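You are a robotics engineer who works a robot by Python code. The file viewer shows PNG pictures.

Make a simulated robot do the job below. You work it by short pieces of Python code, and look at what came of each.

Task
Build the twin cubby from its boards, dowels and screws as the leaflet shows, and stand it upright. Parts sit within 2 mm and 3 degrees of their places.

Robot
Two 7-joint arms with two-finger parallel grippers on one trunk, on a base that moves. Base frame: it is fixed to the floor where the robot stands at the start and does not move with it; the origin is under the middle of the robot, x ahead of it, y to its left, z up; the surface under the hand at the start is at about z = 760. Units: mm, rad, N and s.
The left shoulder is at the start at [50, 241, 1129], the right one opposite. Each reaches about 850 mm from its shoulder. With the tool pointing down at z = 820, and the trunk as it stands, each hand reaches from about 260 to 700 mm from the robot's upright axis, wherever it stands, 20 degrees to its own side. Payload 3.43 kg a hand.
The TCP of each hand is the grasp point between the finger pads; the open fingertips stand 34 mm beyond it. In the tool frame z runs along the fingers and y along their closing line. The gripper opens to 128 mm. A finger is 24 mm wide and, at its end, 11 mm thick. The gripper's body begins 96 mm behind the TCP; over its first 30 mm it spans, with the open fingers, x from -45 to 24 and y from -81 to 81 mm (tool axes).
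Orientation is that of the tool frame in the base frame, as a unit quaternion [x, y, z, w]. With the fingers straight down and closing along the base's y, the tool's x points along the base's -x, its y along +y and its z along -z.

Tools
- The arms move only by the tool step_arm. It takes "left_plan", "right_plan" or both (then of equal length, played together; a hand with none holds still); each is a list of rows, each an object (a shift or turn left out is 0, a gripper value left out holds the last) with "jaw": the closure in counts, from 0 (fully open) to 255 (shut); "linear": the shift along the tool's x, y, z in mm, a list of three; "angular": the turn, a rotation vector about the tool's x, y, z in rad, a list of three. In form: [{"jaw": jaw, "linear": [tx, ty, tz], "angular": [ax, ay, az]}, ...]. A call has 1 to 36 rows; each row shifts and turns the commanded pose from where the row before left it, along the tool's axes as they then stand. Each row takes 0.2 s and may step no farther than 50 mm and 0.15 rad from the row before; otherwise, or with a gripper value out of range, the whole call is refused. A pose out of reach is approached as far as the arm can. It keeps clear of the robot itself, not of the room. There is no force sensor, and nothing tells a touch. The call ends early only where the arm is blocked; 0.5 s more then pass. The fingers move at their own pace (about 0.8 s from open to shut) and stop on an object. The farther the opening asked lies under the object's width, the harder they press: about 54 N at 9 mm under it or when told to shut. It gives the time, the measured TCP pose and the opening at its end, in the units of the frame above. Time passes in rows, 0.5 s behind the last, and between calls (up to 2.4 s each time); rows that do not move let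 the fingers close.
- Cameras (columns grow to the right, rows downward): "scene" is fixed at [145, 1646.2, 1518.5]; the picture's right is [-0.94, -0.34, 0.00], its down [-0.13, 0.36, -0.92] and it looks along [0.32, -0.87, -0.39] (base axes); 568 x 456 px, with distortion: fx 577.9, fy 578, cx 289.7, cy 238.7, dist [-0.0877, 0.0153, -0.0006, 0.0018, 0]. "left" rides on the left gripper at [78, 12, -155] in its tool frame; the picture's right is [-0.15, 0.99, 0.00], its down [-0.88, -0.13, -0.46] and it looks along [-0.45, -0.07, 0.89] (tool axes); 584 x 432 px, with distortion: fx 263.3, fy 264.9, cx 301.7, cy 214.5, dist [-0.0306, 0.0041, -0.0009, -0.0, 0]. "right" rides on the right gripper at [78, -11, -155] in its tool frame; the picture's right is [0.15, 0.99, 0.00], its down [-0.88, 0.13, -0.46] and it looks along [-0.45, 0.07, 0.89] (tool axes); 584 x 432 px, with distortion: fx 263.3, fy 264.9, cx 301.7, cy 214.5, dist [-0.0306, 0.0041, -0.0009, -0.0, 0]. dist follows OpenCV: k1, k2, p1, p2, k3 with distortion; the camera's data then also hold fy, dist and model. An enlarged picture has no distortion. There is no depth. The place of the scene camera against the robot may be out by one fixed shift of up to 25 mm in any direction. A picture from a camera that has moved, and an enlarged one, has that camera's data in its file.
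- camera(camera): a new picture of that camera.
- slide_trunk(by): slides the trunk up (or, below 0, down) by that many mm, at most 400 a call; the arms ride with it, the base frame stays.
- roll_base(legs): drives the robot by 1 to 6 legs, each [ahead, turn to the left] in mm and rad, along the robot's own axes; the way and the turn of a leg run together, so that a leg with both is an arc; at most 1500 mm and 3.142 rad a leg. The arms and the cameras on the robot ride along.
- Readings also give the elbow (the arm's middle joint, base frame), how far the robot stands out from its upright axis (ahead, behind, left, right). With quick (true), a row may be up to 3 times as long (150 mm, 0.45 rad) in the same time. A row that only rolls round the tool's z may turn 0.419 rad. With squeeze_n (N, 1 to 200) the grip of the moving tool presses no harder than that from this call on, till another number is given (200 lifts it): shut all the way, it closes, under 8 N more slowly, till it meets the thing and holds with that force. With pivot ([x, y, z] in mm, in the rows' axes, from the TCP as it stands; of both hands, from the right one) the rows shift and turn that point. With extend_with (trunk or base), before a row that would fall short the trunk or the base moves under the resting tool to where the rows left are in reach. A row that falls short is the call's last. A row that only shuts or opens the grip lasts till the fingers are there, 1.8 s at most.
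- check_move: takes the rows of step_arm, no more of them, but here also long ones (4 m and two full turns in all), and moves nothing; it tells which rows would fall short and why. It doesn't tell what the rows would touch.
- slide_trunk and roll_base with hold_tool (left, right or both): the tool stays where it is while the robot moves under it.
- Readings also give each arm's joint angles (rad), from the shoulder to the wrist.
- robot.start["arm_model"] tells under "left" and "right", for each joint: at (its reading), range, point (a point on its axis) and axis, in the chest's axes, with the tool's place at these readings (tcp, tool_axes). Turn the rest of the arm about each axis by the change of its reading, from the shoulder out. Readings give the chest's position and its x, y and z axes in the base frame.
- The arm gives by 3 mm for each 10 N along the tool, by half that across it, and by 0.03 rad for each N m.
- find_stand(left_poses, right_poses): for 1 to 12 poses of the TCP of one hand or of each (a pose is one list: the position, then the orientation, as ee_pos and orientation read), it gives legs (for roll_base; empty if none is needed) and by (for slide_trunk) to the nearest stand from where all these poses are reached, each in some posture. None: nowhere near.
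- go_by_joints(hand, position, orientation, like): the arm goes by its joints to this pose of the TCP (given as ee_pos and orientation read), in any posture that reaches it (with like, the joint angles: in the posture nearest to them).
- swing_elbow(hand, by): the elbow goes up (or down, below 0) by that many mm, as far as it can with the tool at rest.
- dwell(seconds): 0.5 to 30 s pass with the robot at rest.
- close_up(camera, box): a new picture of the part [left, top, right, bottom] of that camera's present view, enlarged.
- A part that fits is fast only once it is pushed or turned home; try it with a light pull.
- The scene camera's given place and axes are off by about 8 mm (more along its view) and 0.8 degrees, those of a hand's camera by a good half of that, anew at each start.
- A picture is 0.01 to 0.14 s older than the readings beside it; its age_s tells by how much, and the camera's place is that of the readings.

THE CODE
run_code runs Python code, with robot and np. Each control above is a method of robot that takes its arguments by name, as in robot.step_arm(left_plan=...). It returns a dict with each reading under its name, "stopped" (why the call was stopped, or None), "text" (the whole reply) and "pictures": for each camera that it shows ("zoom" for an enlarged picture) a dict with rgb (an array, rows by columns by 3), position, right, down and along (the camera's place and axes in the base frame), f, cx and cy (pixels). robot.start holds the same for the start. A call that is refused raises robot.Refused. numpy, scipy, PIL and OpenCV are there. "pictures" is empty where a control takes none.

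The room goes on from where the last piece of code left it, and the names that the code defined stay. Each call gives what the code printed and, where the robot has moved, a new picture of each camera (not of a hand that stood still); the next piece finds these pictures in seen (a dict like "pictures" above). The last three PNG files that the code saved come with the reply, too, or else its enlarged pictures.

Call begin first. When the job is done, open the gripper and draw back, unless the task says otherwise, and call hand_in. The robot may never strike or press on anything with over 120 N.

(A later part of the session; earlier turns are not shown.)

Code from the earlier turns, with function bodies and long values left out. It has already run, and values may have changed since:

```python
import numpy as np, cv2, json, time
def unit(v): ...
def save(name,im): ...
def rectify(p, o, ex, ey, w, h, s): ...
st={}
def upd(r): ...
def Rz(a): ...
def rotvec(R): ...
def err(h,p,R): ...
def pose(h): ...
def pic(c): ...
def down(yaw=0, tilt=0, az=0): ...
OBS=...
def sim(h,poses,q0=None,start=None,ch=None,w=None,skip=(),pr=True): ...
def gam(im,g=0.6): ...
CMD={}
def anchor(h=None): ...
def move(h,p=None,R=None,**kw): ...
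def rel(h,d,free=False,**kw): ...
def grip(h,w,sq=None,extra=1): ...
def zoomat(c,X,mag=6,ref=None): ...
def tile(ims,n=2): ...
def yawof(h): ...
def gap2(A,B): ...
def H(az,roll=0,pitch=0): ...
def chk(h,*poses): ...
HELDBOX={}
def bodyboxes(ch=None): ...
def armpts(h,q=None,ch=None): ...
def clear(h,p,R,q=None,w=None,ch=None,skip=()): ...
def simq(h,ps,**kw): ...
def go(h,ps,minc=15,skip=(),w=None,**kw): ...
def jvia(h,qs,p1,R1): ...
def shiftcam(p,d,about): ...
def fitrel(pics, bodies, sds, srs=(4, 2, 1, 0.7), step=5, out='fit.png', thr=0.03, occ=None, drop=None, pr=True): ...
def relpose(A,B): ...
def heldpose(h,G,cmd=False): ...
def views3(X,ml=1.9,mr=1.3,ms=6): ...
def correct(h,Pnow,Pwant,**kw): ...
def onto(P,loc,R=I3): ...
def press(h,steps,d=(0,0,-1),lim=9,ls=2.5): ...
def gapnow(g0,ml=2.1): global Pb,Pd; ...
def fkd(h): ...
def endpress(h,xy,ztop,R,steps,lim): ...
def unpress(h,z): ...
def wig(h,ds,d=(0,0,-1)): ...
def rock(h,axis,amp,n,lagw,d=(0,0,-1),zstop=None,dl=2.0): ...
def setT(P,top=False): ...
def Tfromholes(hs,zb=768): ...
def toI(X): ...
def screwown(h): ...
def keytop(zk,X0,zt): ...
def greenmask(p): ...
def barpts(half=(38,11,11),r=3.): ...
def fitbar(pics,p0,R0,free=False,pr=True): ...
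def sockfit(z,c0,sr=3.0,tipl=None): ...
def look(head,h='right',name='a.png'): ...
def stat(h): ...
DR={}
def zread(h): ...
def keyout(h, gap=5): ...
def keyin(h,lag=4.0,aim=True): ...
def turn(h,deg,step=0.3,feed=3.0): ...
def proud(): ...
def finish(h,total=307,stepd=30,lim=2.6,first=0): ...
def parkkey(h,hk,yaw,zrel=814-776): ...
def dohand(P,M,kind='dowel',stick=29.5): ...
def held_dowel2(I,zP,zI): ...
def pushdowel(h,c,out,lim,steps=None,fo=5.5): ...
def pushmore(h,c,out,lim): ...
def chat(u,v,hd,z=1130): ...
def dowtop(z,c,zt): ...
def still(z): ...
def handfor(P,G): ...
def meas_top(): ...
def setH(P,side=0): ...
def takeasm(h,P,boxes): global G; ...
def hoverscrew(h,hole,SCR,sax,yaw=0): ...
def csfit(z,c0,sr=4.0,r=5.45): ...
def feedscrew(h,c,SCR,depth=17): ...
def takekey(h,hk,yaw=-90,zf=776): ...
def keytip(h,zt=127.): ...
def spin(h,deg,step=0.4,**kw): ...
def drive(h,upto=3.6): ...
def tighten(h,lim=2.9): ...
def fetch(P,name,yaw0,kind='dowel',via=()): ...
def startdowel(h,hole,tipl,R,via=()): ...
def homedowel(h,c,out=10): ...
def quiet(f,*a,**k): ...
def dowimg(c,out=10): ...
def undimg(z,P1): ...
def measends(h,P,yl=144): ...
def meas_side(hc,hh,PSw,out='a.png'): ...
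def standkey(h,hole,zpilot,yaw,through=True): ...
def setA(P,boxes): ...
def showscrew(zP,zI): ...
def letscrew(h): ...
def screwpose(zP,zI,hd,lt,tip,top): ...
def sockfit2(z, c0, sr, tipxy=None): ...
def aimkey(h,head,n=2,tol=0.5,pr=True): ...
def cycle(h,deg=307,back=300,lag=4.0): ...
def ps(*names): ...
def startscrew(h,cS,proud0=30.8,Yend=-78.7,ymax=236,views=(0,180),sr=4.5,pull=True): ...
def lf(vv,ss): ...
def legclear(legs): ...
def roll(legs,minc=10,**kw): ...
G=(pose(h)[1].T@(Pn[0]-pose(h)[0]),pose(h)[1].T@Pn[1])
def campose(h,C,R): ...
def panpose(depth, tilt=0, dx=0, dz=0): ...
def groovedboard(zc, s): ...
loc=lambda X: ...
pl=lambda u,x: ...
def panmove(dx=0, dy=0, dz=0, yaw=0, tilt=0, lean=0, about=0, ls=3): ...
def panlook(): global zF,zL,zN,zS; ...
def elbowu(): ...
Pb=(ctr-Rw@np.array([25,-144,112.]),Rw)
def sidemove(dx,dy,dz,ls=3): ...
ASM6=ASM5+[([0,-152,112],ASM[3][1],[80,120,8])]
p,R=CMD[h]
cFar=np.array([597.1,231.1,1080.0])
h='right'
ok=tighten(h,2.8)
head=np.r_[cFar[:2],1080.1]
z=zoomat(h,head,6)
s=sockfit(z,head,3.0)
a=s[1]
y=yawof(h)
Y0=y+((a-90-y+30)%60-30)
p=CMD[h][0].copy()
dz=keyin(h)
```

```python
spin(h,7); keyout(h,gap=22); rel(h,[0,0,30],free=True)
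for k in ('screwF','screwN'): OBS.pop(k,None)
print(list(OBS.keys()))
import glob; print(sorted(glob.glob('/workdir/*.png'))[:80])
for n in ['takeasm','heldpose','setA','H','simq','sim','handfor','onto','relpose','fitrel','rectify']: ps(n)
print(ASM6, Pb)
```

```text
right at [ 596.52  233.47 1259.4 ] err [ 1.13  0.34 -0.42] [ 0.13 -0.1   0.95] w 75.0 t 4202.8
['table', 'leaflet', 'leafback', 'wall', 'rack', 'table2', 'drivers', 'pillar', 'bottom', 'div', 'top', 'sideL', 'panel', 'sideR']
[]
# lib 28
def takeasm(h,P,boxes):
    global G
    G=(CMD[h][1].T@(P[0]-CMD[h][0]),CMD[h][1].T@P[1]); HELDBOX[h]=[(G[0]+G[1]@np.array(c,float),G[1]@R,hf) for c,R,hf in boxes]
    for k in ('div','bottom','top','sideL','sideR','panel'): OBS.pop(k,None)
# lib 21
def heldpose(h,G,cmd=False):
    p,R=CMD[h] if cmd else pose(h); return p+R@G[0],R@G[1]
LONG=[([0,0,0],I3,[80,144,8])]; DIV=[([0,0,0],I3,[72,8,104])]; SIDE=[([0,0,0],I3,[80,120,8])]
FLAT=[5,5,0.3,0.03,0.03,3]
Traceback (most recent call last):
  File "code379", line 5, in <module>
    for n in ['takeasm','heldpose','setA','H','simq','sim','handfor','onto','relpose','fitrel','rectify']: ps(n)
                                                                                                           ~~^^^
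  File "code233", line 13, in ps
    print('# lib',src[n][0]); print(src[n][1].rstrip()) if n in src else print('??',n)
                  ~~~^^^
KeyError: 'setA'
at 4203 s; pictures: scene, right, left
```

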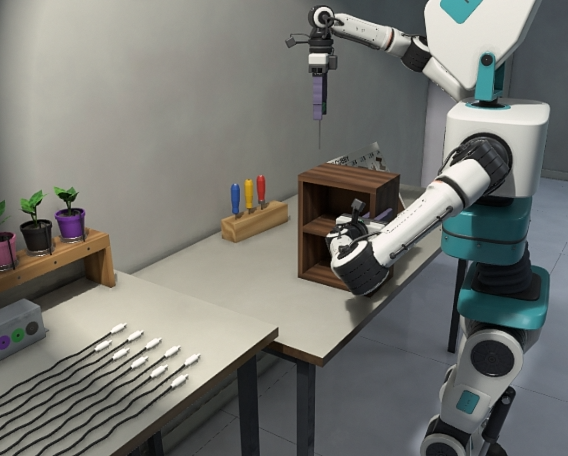

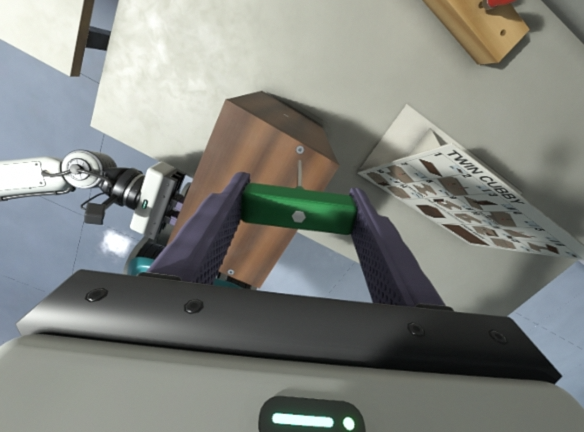

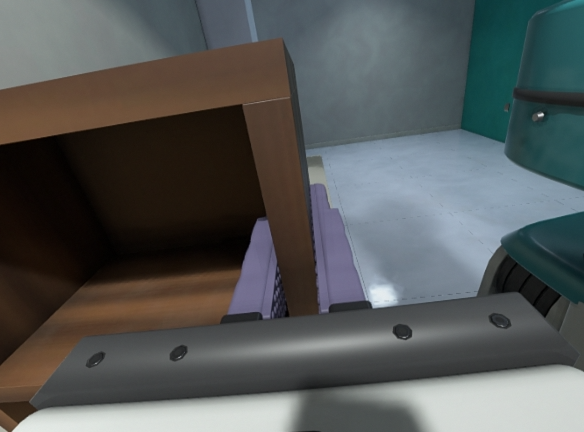

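```python
for n in ['H','down','simq','sim','clear','armpts','handfor','fitrel','rectify','grip','jawc','path','goto','roll','tuck','gj','iks','trunk']:
    try: ps(n)
    except Exception as e: print('no',n)
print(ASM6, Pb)
import os; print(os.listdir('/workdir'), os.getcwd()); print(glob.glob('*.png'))
```

```text
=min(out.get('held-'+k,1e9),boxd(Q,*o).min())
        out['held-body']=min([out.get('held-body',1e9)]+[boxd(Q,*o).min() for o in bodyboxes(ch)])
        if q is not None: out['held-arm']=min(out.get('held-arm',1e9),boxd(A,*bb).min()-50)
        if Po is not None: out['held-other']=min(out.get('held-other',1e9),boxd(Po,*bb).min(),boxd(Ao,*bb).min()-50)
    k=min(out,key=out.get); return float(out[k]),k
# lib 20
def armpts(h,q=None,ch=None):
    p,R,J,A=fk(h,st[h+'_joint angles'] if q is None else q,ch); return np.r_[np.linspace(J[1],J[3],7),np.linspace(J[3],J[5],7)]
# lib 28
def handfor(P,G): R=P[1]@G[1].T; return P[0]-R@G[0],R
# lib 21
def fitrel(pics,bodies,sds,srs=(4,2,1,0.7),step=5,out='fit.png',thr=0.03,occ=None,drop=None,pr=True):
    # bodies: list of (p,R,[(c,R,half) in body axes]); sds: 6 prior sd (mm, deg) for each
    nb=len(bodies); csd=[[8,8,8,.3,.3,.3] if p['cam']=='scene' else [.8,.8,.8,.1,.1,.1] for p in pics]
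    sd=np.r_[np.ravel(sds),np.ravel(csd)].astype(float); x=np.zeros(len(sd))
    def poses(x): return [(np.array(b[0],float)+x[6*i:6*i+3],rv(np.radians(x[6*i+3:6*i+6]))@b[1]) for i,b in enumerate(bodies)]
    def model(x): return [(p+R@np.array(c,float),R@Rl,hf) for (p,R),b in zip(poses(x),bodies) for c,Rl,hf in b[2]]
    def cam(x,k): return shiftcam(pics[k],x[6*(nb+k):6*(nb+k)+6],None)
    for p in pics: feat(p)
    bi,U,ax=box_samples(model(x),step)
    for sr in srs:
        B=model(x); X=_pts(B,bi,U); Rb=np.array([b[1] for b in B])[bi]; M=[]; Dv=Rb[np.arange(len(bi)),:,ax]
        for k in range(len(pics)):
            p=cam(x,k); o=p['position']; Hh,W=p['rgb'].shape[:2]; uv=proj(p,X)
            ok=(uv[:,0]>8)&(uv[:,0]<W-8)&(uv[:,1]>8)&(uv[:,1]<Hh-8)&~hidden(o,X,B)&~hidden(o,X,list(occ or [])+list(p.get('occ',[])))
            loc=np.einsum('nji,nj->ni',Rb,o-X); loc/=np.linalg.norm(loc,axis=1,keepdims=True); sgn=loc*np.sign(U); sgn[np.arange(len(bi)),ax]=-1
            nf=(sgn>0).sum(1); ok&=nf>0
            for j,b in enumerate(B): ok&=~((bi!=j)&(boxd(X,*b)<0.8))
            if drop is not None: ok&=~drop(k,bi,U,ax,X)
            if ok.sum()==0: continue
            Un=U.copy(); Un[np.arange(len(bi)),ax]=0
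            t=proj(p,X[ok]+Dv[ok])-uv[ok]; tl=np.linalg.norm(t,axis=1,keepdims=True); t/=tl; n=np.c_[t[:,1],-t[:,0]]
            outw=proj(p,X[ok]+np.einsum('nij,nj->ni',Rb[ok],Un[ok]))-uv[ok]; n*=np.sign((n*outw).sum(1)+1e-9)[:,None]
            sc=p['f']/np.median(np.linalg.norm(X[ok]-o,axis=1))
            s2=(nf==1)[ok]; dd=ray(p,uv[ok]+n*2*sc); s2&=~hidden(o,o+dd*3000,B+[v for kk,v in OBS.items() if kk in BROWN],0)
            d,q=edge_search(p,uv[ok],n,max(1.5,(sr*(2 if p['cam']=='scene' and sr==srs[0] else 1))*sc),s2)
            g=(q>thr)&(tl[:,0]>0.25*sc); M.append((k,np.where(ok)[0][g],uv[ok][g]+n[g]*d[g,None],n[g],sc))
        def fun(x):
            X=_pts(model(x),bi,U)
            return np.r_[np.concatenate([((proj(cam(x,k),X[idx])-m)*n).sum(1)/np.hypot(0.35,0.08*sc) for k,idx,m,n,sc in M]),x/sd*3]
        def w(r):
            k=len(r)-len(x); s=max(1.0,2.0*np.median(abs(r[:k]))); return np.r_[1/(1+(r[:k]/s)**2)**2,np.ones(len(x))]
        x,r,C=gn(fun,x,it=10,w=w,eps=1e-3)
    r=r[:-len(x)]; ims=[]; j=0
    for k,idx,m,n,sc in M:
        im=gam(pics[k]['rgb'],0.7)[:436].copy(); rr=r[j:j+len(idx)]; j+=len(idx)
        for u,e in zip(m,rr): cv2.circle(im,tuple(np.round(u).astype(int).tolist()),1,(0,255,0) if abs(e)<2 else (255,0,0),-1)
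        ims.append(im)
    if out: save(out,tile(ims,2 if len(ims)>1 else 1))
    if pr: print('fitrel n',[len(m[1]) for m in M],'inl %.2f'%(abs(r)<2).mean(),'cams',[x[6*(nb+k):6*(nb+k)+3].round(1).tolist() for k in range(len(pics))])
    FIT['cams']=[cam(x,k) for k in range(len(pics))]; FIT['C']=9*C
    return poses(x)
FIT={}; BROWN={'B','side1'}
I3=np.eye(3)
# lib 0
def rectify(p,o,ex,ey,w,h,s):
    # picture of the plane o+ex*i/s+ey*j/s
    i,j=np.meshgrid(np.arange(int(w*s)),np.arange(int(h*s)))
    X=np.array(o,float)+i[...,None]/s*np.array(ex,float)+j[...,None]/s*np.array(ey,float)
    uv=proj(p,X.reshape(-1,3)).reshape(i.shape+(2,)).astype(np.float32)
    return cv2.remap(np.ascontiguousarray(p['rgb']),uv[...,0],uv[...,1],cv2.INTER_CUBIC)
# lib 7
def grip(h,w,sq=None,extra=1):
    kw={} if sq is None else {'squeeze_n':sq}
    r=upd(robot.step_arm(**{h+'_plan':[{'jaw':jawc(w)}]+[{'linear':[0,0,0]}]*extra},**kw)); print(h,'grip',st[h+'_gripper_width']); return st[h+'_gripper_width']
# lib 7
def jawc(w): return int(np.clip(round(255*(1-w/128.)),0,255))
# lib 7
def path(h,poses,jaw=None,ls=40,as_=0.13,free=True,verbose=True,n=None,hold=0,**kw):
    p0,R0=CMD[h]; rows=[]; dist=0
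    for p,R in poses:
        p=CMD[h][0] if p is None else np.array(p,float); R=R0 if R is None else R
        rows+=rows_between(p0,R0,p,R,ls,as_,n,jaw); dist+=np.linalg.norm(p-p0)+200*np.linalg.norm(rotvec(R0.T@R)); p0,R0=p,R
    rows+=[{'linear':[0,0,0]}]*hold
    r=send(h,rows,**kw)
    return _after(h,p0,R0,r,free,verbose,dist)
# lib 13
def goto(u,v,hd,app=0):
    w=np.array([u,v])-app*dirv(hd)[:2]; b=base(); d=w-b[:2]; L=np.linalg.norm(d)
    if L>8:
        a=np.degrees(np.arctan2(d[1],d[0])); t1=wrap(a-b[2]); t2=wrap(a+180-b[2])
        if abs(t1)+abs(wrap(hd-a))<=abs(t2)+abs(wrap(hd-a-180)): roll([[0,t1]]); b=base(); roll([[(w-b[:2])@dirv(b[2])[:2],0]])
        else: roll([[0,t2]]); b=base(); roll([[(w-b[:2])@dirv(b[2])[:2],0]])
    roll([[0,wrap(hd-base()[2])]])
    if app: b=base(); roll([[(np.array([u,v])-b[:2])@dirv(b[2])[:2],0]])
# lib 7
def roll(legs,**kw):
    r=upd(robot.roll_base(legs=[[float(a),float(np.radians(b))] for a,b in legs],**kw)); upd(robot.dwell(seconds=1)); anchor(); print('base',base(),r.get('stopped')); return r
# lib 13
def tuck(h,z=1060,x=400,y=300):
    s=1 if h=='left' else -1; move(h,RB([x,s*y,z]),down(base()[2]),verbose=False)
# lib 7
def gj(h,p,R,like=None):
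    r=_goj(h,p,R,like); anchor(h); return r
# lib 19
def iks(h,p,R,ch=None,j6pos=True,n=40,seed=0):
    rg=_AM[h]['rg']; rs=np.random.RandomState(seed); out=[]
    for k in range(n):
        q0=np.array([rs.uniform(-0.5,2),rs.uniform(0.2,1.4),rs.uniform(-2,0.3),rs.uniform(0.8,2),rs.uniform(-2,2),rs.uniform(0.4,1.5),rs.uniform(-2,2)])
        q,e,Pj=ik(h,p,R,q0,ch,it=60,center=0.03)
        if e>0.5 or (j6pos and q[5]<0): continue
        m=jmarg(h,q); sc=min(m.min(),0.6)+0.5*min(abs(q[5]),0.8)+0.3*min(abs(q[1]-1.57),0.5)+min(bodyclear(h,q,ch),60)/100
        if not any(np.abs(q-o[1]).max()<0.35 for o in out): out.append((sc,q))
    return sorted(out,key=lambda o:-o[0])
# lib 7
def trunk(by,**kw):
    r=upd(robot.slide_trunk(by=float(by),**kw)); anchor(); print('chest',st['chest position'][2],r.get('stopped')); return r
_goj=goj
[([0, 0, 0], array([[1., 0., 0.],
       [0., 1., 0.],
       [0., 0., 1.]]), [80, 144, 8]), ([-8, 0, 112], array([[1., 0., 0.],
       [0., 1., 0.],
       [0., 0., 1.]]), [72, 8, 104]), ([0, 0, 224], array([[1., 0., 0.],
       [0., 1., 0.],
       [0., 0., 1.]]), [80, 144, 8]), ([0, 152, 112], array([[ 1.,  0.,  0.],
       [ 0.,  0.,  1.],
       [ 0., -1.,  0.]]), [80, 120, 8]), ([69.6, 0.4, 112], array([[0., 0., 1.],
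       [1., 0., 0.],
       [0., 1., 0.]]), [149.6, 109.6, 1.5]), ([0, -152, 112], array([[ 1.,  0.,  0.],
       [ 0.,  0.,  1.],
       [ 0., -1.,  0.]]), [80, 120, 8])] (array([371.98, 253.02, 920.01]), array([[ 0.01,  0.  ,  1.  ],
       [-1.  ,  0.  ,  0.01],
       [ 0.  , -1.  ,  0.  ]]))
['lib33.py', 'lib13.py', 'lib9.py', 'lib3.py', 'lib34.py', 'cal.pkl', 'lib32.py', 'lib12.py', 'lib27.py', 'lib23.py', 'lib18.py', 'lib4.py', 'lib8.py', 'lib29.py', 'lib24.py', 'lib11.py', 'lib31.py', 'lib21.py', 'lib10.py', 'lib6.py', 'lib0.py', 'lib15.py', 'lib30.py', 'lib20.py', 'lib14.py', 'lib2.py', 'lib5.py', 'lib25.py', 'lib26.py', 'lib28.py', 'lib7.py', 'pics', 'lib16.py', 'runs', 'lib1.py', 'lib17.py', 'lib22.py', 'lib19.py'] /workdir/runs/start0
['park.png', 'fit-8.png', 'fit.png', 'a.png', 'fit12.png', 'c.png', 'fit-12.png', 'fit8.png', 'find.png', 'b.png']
at 4203 s; pictures: none, as the robot has not moved
```

```python
h='right'
ps('H'); ps('down'); ps('simq')
y=yawof(h); spin(h,-10-y)
go(h,[(np.array([480,40,1262.]),down(-10))],minc=15)
upd(robot.dwell(seconds=0.5))
f=pic(h)
ex=np.array([0,-1.,0]); ey=unit(np.array([562-720,0,760-1018.]))
z=zoomat(h,np.array([600,-172,820.]),2.6)
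im=rectify(z,[720,45,1018],ex,ey,440,310,2.6)
save('a.png',gam(im,0.9))
```

```text
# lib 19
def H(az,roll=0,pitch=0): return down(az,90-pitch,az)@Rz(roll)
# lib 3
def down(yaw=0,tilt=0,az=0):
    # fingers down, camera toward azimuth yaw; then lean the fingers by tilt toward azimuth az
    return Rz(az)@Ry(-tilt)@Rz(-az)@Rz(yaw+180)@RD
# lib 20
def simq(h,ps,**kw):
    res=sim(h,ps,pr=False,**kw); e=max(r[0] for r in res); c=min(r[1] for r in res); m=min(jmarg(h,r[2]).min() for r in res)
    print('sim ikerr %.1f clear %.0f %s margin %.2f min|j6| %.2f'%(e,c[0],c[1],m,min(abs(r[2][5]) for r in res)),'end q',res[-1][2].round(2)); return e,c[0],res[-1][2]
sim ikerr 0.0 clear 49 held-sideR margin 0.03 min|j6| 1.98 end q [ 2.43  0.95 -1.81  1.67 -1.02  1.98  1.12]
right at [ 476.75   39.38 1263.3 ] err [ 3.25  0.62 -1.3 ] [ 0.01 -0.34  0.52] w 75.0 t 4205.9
at 4206 s; pictures: scene, right, a.png
```

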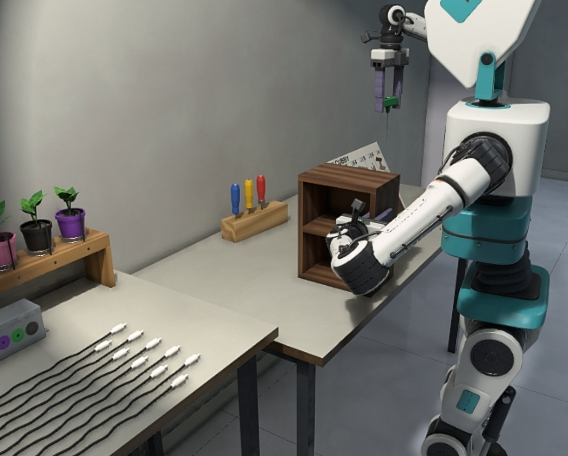

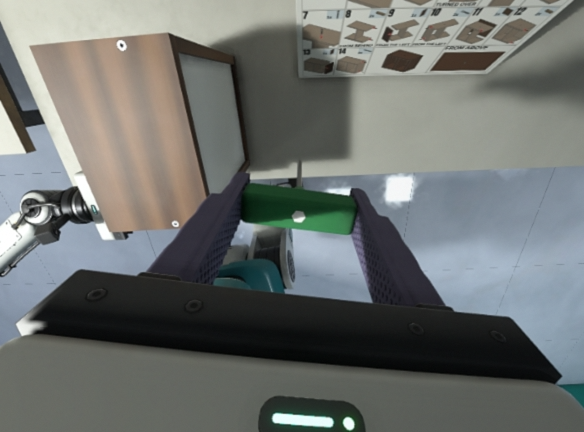

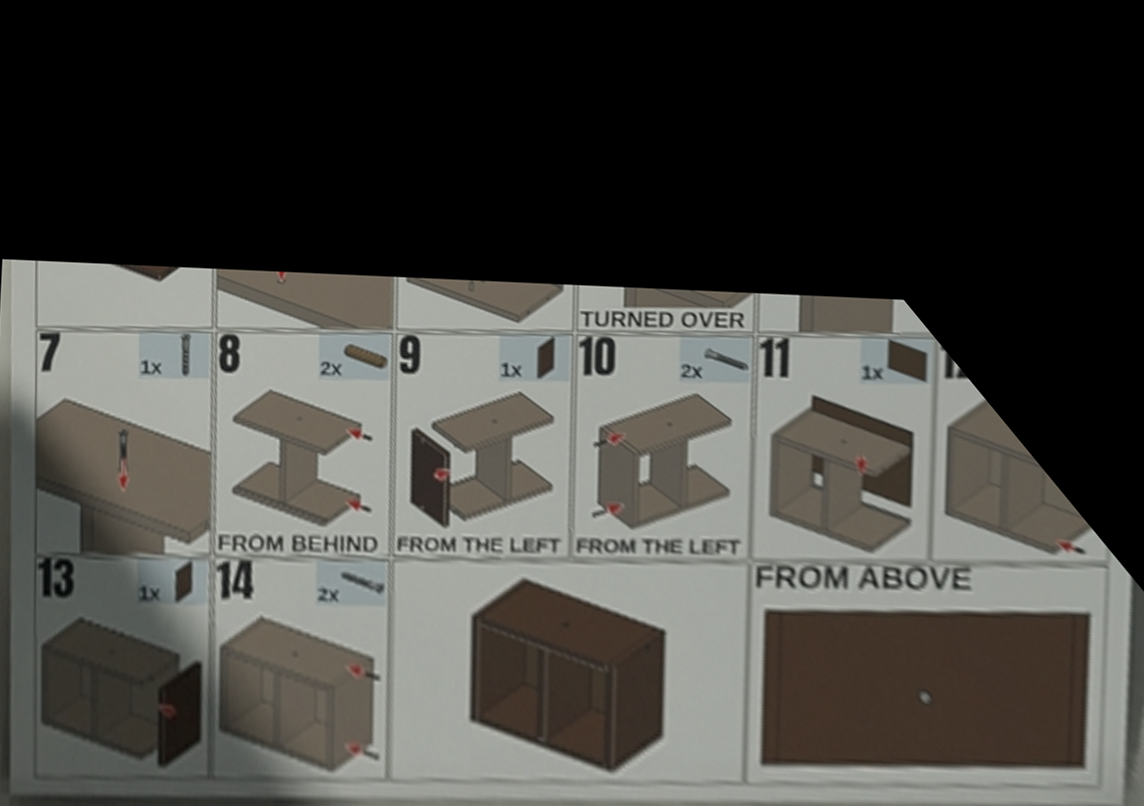

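```python
go('right',[(np.array([420,-70,1240.]),down(-10))],minc=15)
h='left'; print(pose(h),CMD[h], st['left_joint angles'])
grip(h,50)
anchor(h); p,R=CMD[h]
go(h,[(p-125*R[:,2],R)],minc=3,ls=25)
print(st['left_joint angles'])
```

```text
sim ikerr 20.0 clear 164 held-sideR margin 0.03 min|j6| 1.98 end q [ 2.94  1.21 -2.35  1.85 -1.03  1.98  0.92]
0 [ 420.  -70. 1240.] ikerr 20.0 clear 164 held-sideR q [ 2.94  1.21 -2.35  1.85 -1.03  1.98  0.92] elb [ 223. -229. 1341.]
Traceback (most recent call last):
  File "code382", line 1, in <module>
    go('right',[(np.array([420,-70,1240.]),down(-10))],minc=15)
    ~~^^^^^^^^^^^^^^^^^^^^^^^^^^^^^^^^^^^^^^^^^^^^^^^^^^^^^^^^^
RuntimeError: unsafe path
at 4206 s; pictures: none, as the robot has not moved
```

```python
for P_ in ([500,-30,1230],[480,-60,1215],[520,-60,1240]):
    e,c,q=simq('right',[(np.array(P_,float),down(-10))])
    if e<1 and c>40: go('right',[(np.array(P_,float),down(-10))],minc=15); break
h='left'; print(pose(h),CMD[h], st['left_joint angles'])
grip(h,50)
anchor(h); p,R=CMD[h]
go(h,[(p-125*R[:,2],R)],minc=3,ls=25)
print(st['left_joint angles'])
```

```text
sim ikerr 0.0 clear 159 held-sideR margin 0.03 min|j6| 1.98 end q [ 2.44  1.1  -1.91  1.65 -1.15  1.98  0.92]
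sim ikerr 0.0 clear 159 held-sideR margin 0.03 min|j6| 1.98 end q [ 2.44  1.1  -1.91  1.65 -1.15  1.98  0.92]
right at [ 498.38  -28.48 1230.3 ] err [ 1.62 -1.52 -0.3 ] [-0.11 -0.23  0.41] w 75.0 t 4207.3
(array([372.73, 274.16, 985.9 ]), array([[ 0.  , -1.  ,  0.02],
       [ 0.  , -0.02, -1.  ],
       [ 1.  ,  0.  ,  0.  ]])) (array([371.89, 272.76, 989.15]), array([[ 0.  , -1.  ,  0.01],
       [-0.  , -0.01, -1.  ],
       [ 1.  ,  0.  , -0.  ]])) [0.798, 0.752, -1.428, 1.878, -0.346, 0.592, -1.939]
left grip 50.1
sim ikerr 0.0 clear 17 bottom margin 0.72 min|j6| 0.98 end q [ 0.62  0.99 -1.14  1.8  -0.38  0.98 -1.9 ]
left at [370.29 398.72 986.9 ] err [ 0.82  0.22 -0.39] [-0.42  0.12 -0.41] w 50.1 t 4209.7
[0.768, 1.026, -1.342, 1.812, -0.257, 0.939, -2.002]
at 4210 s; pictures: scene, right, left
```

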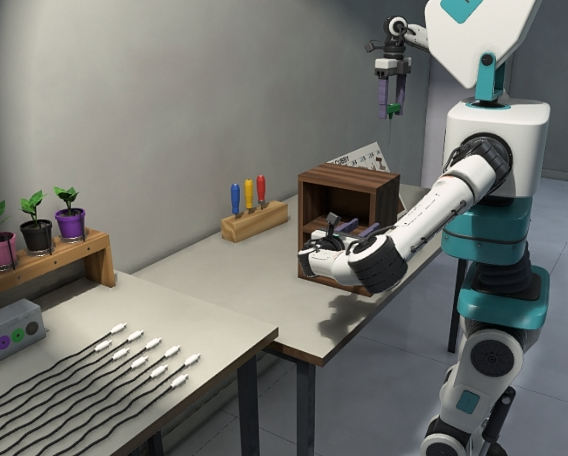

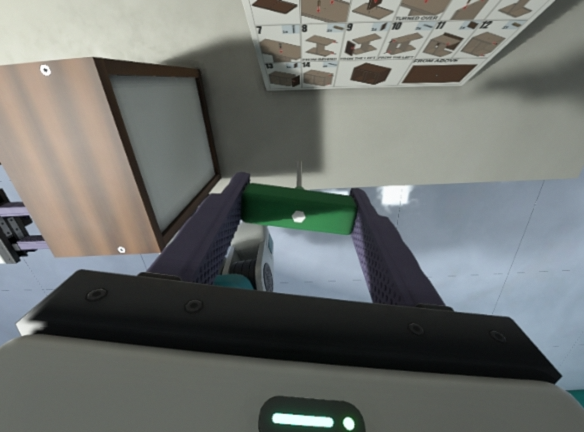

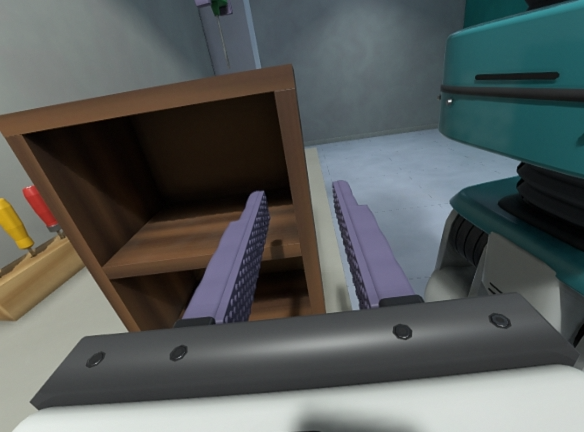

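```python
h='left'
go(h,[(np.array([484,410,960.]),H(-89.7,-45)),(np.array([484,410,920.]),H(-89.7,-90))],minc=15)
upd(robot.dwell(seconds=0.6))
pl=pic('left'); pr_=pic('right')
(Pb2,)=fitrel([pl,pr_],[(Pb[0],Rz(0.6)@Pb[1],ASM6)],[[4,4,0.3,0.03,0.03,2]],srs=(5,3,1.5,1))
print(Pb2, Pb2[0]+Pb2[1]@[0,0,112], np.degrees(np.arctan2(Pb2[1][1,2],Pb2[1][0,2])))
```

```text
sim ikerr 0.0 clear 33 bottom margin 0.75 min|j6| 1.20 end q [ 0.85  0.63 -1.33  1.11 -0.3   1.26 -0.45]
left at [484.52 410.08 920.6 ] err [-0.52 -0.08 -0.6 ] [-0.15 -0.1   0.05] w 50.1 t 4212.9
fitrel n [436, 340] inl 0.87 cams [[0.1, 0.1, 0.1], [-0.2, -0.1, -0.2]]
(array([374.24, 252.84, 920.03]), array([[ 0.02,  0.  ,  1.  ],
       [-1.  ,  0.  ,  0.02],
       [-0.  , -1.  ,  0.  ]])) [486.2  255.54 920.04] 1.3829555839049
at 4214 s; pictures: scene, left, fit.png
```

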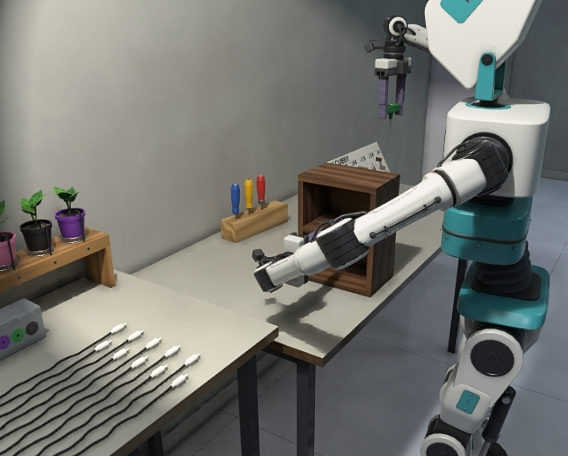

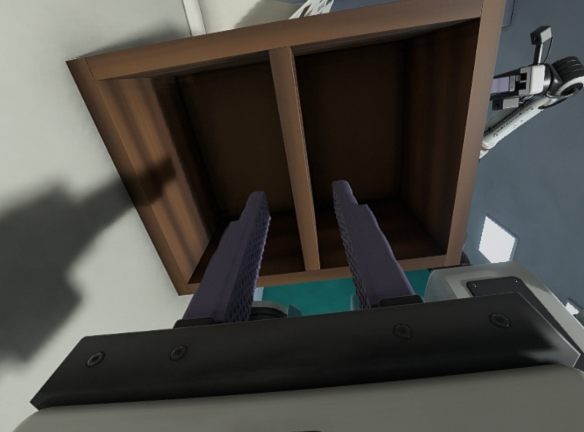

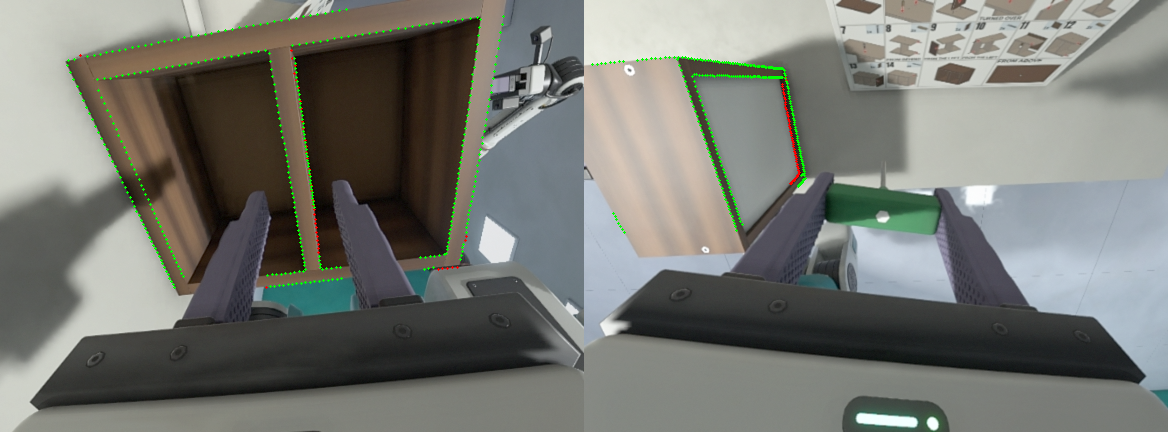

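```python
Pb=Pb2; setA(Pb,ASM6); az=-88.6; h='left'
pg=Pb[0]+Pb[1]@[-4,0,112]; Rg=H(az,-90); print(pg)
go(h,[(pg-140*Rg[:,2],Rg)],minc=8)
go(h,[(pg,Rg)],minc=8,ls=25)
print(pose(h)[0]-pg, st['left_joint angles'])
_O=dict(OBS); takeasm(h,Pb,ASM6)
pu=np.r_[pg[:2],1010.]; pu2=np.array([520,pg[1]+10,1010.])
seq=[(pu,Rg),(pu2,H(az,-60)),(pu2,H(az,-30)),(pu2,H(az,0)),(np.r_[pu2[:2],900],H(az,0))]
sim(h,seq,skip=('table',))
Rend=H(az,0)@G[1]; print('up axis of the piece at the end',Rend[:,2], 'bottom centre z if TCP 880', (np.r_[pu2[:2],880]+H(az,0)@G[0]))
print(chk(h,*seq)[:400])
OBS.update(_O); HELDBOX[h]=[]
```

```text
[486.11 259.54 920.04]
sim ikerr 0.0 clear 35 div margin 0.82 min|j6| 1.18 end q [ 0.99  0.64 -1.63  1.15 -0.04  1.18 -0.6 ]
left at [480.18 398.76 921.6 ] err [ 2.5   0.73 -1.56] [-0.24 -0.03 -0.07] w 50.1 t 4214.1
sim ikerr 0.0 clear 16 div margin 0.81 min|j6| 0.89 end q [ 0.91  0.41 -1.52  1.21 -0.17  0.89 -0.53]
left at [486.11 260.54 921.4 ] err [ 0.   -1.   -1.36] [-0.16 -0.02 -0.24] w 50.1 t 4215.7
[-0.    1.    1.36] [0.997, 0.414, -1.665, 1.218, 0.005, 0.88, -0.621]
0 [ 486.  260. 1010.] ikerr 0.0 clear 110 held-arm q [ 1.09  0.52 -1.57  1.47 -0.1   0.75 -0.4 ] elb [ 275.  697. 1097.]
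1 [ 520.  270. 1010.] ikerr 0.0 clear 110 held-arm q [ 0.99  0.44 -1.35  1.31 -0.35  0.88 -0.75] elb [ 275.  676. 1072.]
2 [ 520.  270. 1010.] ikerr 0.0 clear 110 held-arm q [ 0.89  0.42 -1.18  1.31 -0.54  0.92 -1.16] elb [ 264.  667. 1049.]
3 [ 520.  270. 1010.] ikerr 0.0 clear 110 held-arm q [ 0.81  0.38 -1.04  1.31 -0.7   0.97 -1.6 ] elb [ 255.  656. 1031.]
4 [520. 270. 900.] ikerr 0.0 clear 105 held-body q [ 0.71  0.22 -1.01  0.92 -0.71  1.15 -1.89] elb [ 249.  607. 1000.]
up axis of the piece at the end [-0. -0.  1.] bottom centre z if TCP 880 [520.62 265.39 767.98]
every row is in reach
at 4216 s; pictures: scene, left
```

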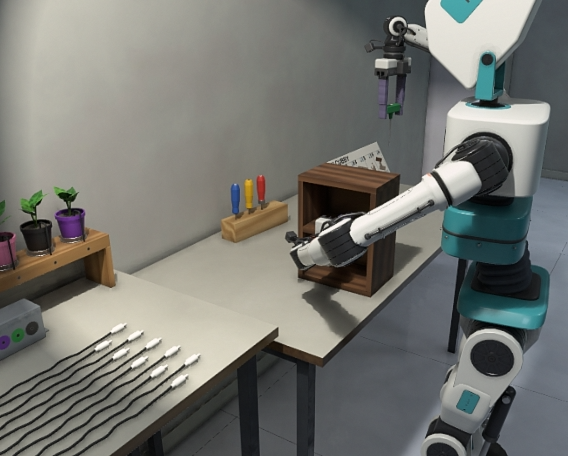

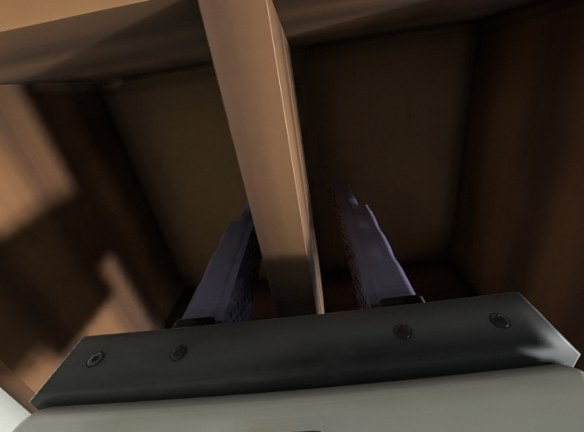

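```python
h='left'
rel(h,[0,-2,-1],verbose=False)
grip(h,0,sq=200,extra=3)
print(pose(h), CMD[h][0])
takeasm(h,Pb,ASM6)
rel(h,[0,0,25],ls=5)
upd(robot.dwell(seconds=0.8)); print(pose(h), st['left_gripper_width'])
```

```text
left grip 16.0
(array([486.05, 257.95, 919.5 ]), array([[ 1.  , -0.  ,  0.03],
       [ 0.03, -0.  , -1.  ],
       [ 0.  ,  1.  , -0.  ]])) [486.11 257.9  919.53]
left at [487.55 257.3  944.2 ] err [-1.45  0.61  0.33] [-0.15 -0.27  0.1 ] w 16.0 t 4219.8
(array([487.89, 257.59, 943.7 ]), array([[ 1.  ,  0.  ,  0.03],
       [ 0.03, -0.  , -1.  ],
       [-0.  ,  1.  , -0.  ]])) 16.0
at 4221 s; pictures: scene, left
```

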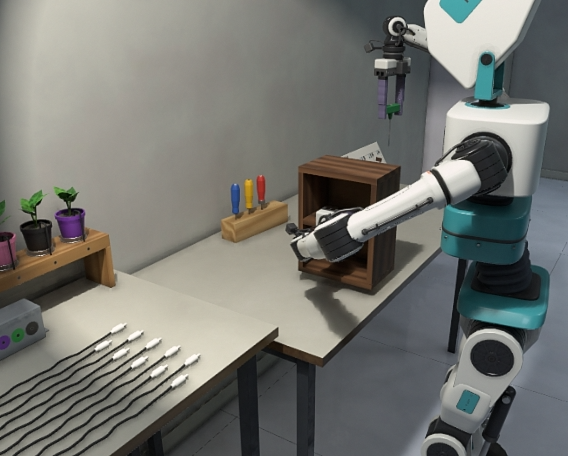

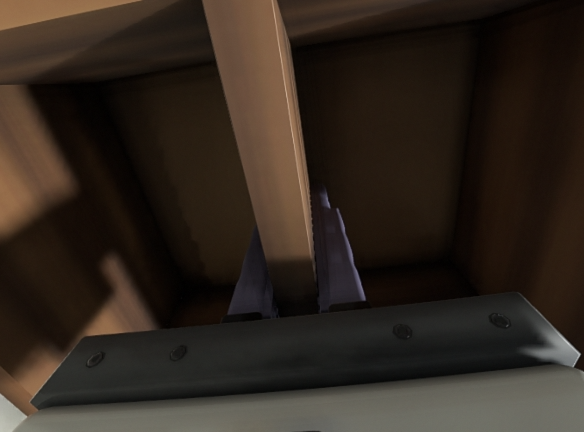

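```python
pu2=np.array([520,268,990.])
go(h,[(np.r_[pg[:2],990.],Rg),(pu2,Rg)],minc=12,ls=12)
l0=pic('left')
go(h,[(pu2,H(az,-67)),(pu2,H(az,-45))],minc=15,as_=0.04)
upd(robot.dwell(seconds=0.6)); print(pose(h), st['left_gripper_width'])
```

```text
sim ikerr 0.0 clear 47 held-table margin 0.84 min|j6| 0.77 end q [ 1.09  0.44 -1.57  1.27 -0.08  0.87 -0.42]
left at [521.97 268.03 988.6 ] err [-1.97 -0.03  1.4 ] [-0.47 -0.15 -0.16] w 16.0 t 4222.4
sim ikerr 0.0 clear 30 held-table margin 0.82 min|j6| 0.88 end q [ 0.95  0.42 -1.33  1.27 -0.37  0.9  -1.04]
left at [520.62 266.86 991.5 ] err [-0.62  1.14 -1.5 ] [-0.13  0.12  0.33] w 16.0 t 4226.9
(array([520.35, 267.93, 989.  ]), array([[ 0.71, -0.7 ,  0.02],
       [ 0.01, -0.02, -1.  ],
       [ 0.7 ,  0.71, -0.  ]])) 16.0
at 4228 s; pictures: scene, left
```

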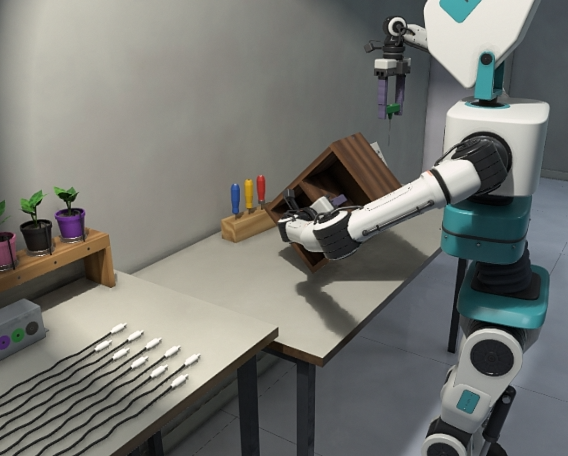

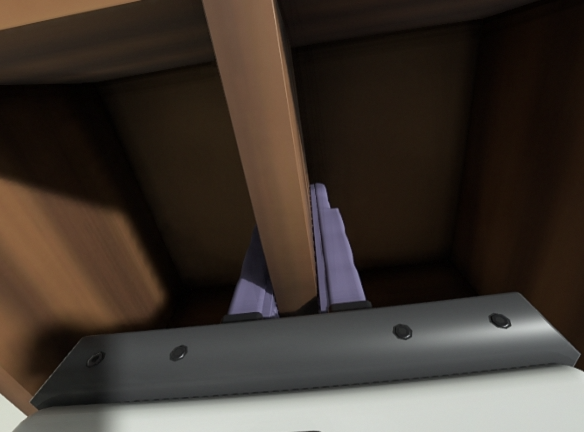

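```python
go(h,[(pu2,H(az,-22)),(pu2,H(az,0))],minc=15,as_=0.04)
go(h,[(np.r_[pu2[:2],895.],H(az,0))],minc=8,ls=12)
upd(robot.dwell(seconds=0.6)); print(pose(h), st['left_gripper_width'])
Pn=heldpose(h,G); print(Pn)
pl=pic('left'); pr_=pic('right'); 
(Pn2,)=fitrel([pl,pr_],[(Pn[0],Pn[1],ASM6)],[[3,3,3,1.5,1.5,1]],srs=(5,3,1.5,1)); print(Pn2, np.degrees(rotvec(Pn2[1]@Pn[1].T)))
```

```text
sim ikerr 0.0 clear 37 held-table margin 0.79 min|j6| 0.91 end q [ 0.86  0.39 -1.17  1.26 -0.56  0.95 -1.72]
left at [520.42 268.05 989.2 ] err [-0.42 -0.05  0.8 ] [-0.08 -0.24 -0.16] w 16.0 t 4232.5
sim ikerr 0.0 clear 15 held-table margin 0.66 min|j6| 1.10 end q [ 0.78  0.26 -1.22  0.92 -0.49  1.1  -1.98]
left at [521.27 267.13 895.6 ] err [-1.27  0.87 -0.6 ] [-0.02 -0.29  0.02] w 16.0 t 4234.5
(array([521.41, 267.37, 896.1 ]), array([[ 0.  , -1.  ,  0.02],
       [-0.  , -0.02, -1.  ],
       [ 1.  ,  0.  , -0.  ]])) 16.0
(array([520.61, 265.49, 784.13]), array([[ 0.02,  1.  ,  0.  ],
       [-1.  ,  0.02, -0.  ],
       [-0.  , -0.  ,  1.  ]]))
fitrel n [56, 358] inl 0.72 cams [[-0.0, 0.2, -0.3], [0.0, -0.1, 0.3]]
(array([520.36, 264.87, 783.51]), array([[ 0.03,  1.  ,  0.  ],
       [-1.  ,  0.03, -0.  ],
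       [-0.  , -0.  ,  1.  ]])) [-0.1   0.08  0.14]
at 4235 s; pictures: scene, left, fit.png
```

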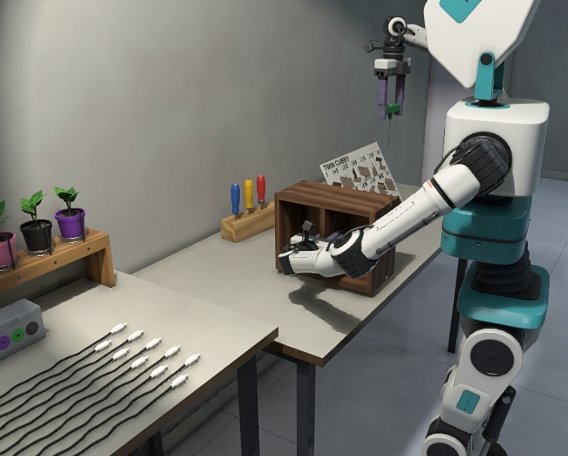

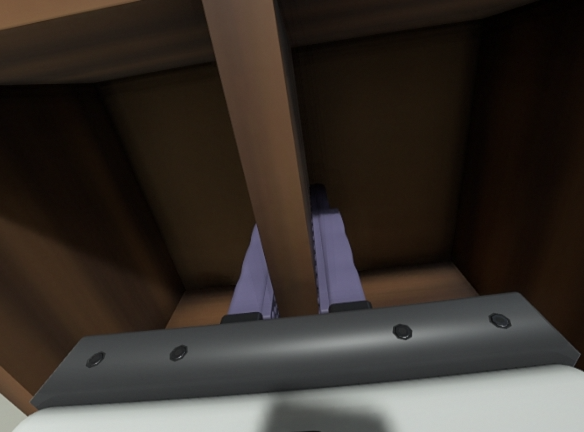

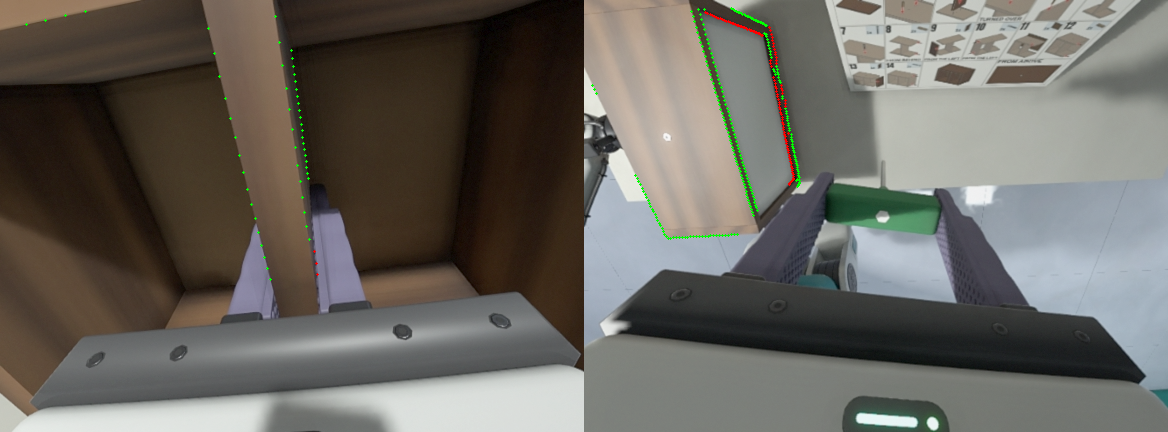

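```python
rel(h,[0,0,-11],ls=4,verbose=False); print(CMD[h][0][2],zread(h))
for k in range(4):
    rel(h,[0,0,-2],ls=2,verbose=False); print('cmd %.1f z %.1f'%(CMD[h][0][2],zread(h)), err(h,*CMD[h])[1].round(2))
```

```text
884.1839612393956 884.6
cmd 882.2 z 882.6 [-0.01 -0.2   0.01]
cmd 880.2 z 882.0 [ 0.23  0.12 -0.05]
cmd 878.2 z 882.0 [ 0.3   0.07 -0.23]
left at [521.03 267.69 882.  ] err [-0.64  0.05 -5.82] [ 0.23  0.12 -0.05] w 16.0 t 4239.0
cmd 876.2 z 882.0 [ 0.23  0.12 -0.05]
at 4239 s; pictures: scene, left
```

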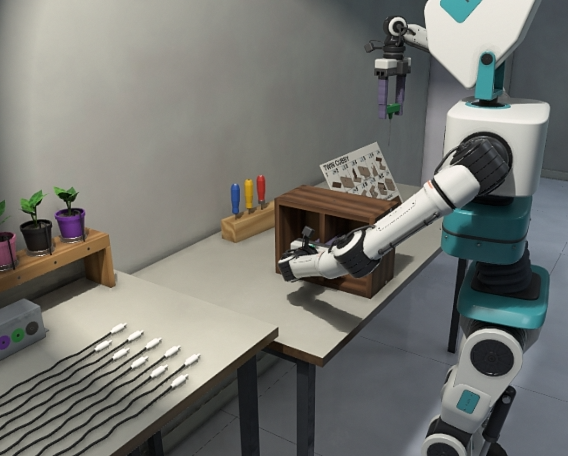

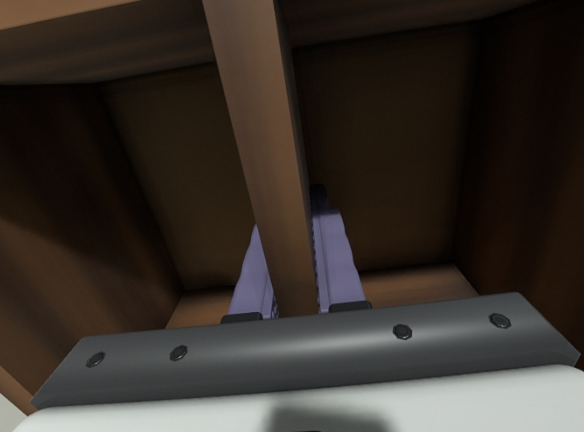

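```python
rel(h,[0,0,4],ls=2,verbose=False)
Pn=heldpose(h,G); Pb=(np.r_[Pn[0][:2],768.],Rz(np.degrees(np.arctan2(Pn[1][1,0],Pn[1][0,0]))))
grip(h,60,extra=2); HELDBOX[h]=[]; setA(Pb,ASM6); anchor(h)
p,R=CMD[h]; print(p)
go(h,[(p-150*R[:,2],R)],minc=8,ls=20)
go(h,[(p-190*R[:,2]+[0,0,30],R)],minc=15,ls=25)
upd(robot.dwell(seconds=0.6))
pl=pic('left'); pr_=pic('right'); 
(Pb,)=fitrel([pl,pr_],[(Pb[0],Pb[1],ASM6)],[[3,3,1,0.5,0.5,1]],srs=(5,3,1.5,1)); print(Pb); setA(Pb,ASM6)
```

```text
left grip 59.9
[520.44 267.95 881.5 ]
sim ikerr 0.0 clear 21 div margin 0.53 min|j6| 1.48 end q [ 0.8   0.39 -1.14  0.67 -0.47  1.48 -2.06]
left at [517.28 416.78 879.9 ] err [-0.45  1.12  0.54] [-0.18  0.03 -0.06] w 59.9 t 4244.7
sim ikerr 0.0 clear 45 table2 margin 0.52 min|j6| 1.49 end q [ 0.85  0.52 -1.21  0.77 -0.38  1.49 -2.02]
left at [515.75 459.63 911.2 ] err [ 0.12 -1.74 -1.04] [-0.11 -0.02 -0.11] w 59.9 t 4245.8
fitrel n [433, 376] inl 0.76 cams [[-0.3, -0.3, -0.4], [0.3, 0.3, 0.3]]
(array([519.42, 265.31, 768.24]), array([[ 0.03,  1.  ,  0.  ],
       [-1.  ,  0.03,  0.  ],
       [ 0.  , -0.  ,  1.  ]]))
at 4246 s; pictures: scene, left, fit.png
```

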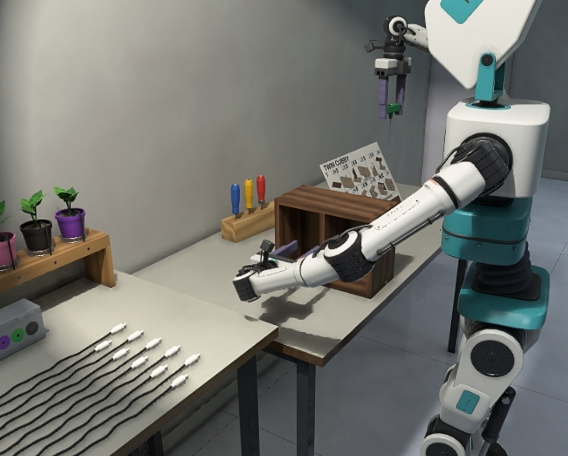

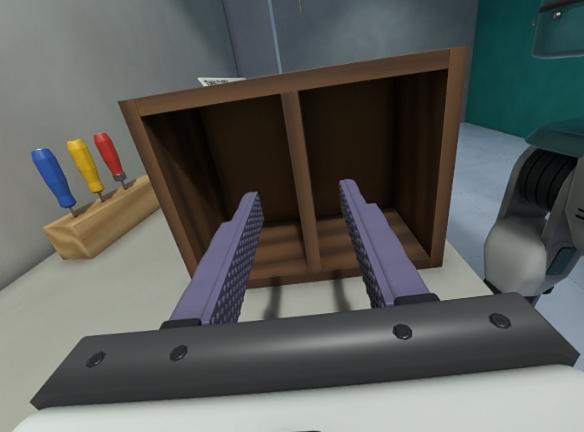

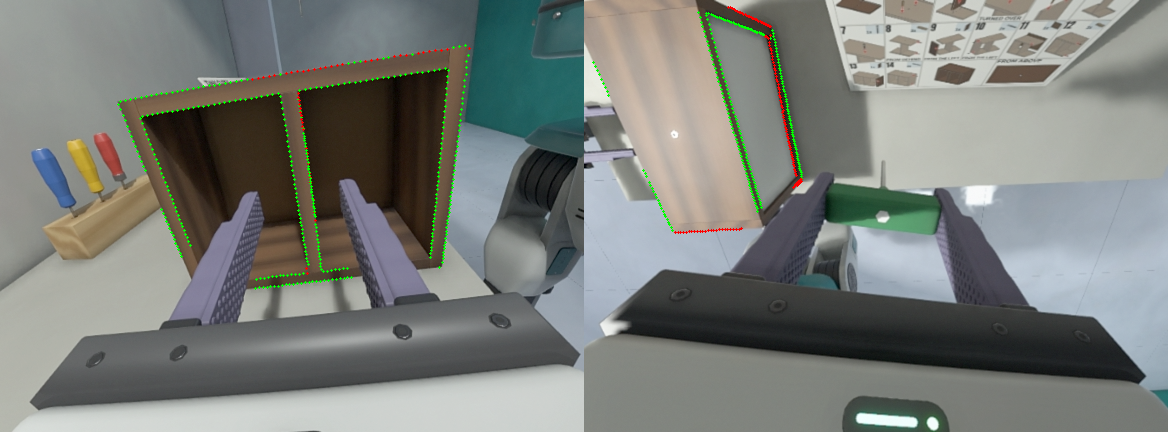

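```python
def joint(c,loc,W=26,s=7,f=None):
    X=Pb[0]+Pb[1]@np.array(loc,float); z=zoomat(c,X,6,f)
    ex=-Pb[1][:,1]; ey=-Pb[1][:,2]
    return gam(rectify(z,X-W*ex-W*ey,ex,ey,2*W,2*W,s),0.6)
grip('left',128)
go('left',[(np.array([516,450,905.]),H(-88.6,0,0))],minc=15)
upd(robot.dwell(seconds=0.6)); f=pic('left')
ims=[joint('left',[-80,y,z],f=f) for z in (224,0) for y in (144,0,-144)]
save('a.png',tile(ims,3))
```

```text
left grip 127.8
sim ikerr 0.0 clear 53 arm-table2 margin 0.54 min|j6| 1.47 end q [ 0.86  0.51 -1.24  0.77 -0.37  1.47 -2.03]
left at [516.8  448.65 904.7 ] err [-0.8   1.35  0.3 ] [ 0.45  0.06 -0.04] w 127.8 t 4248.3
at 4249 s; pictures: scene, left, a.png
```

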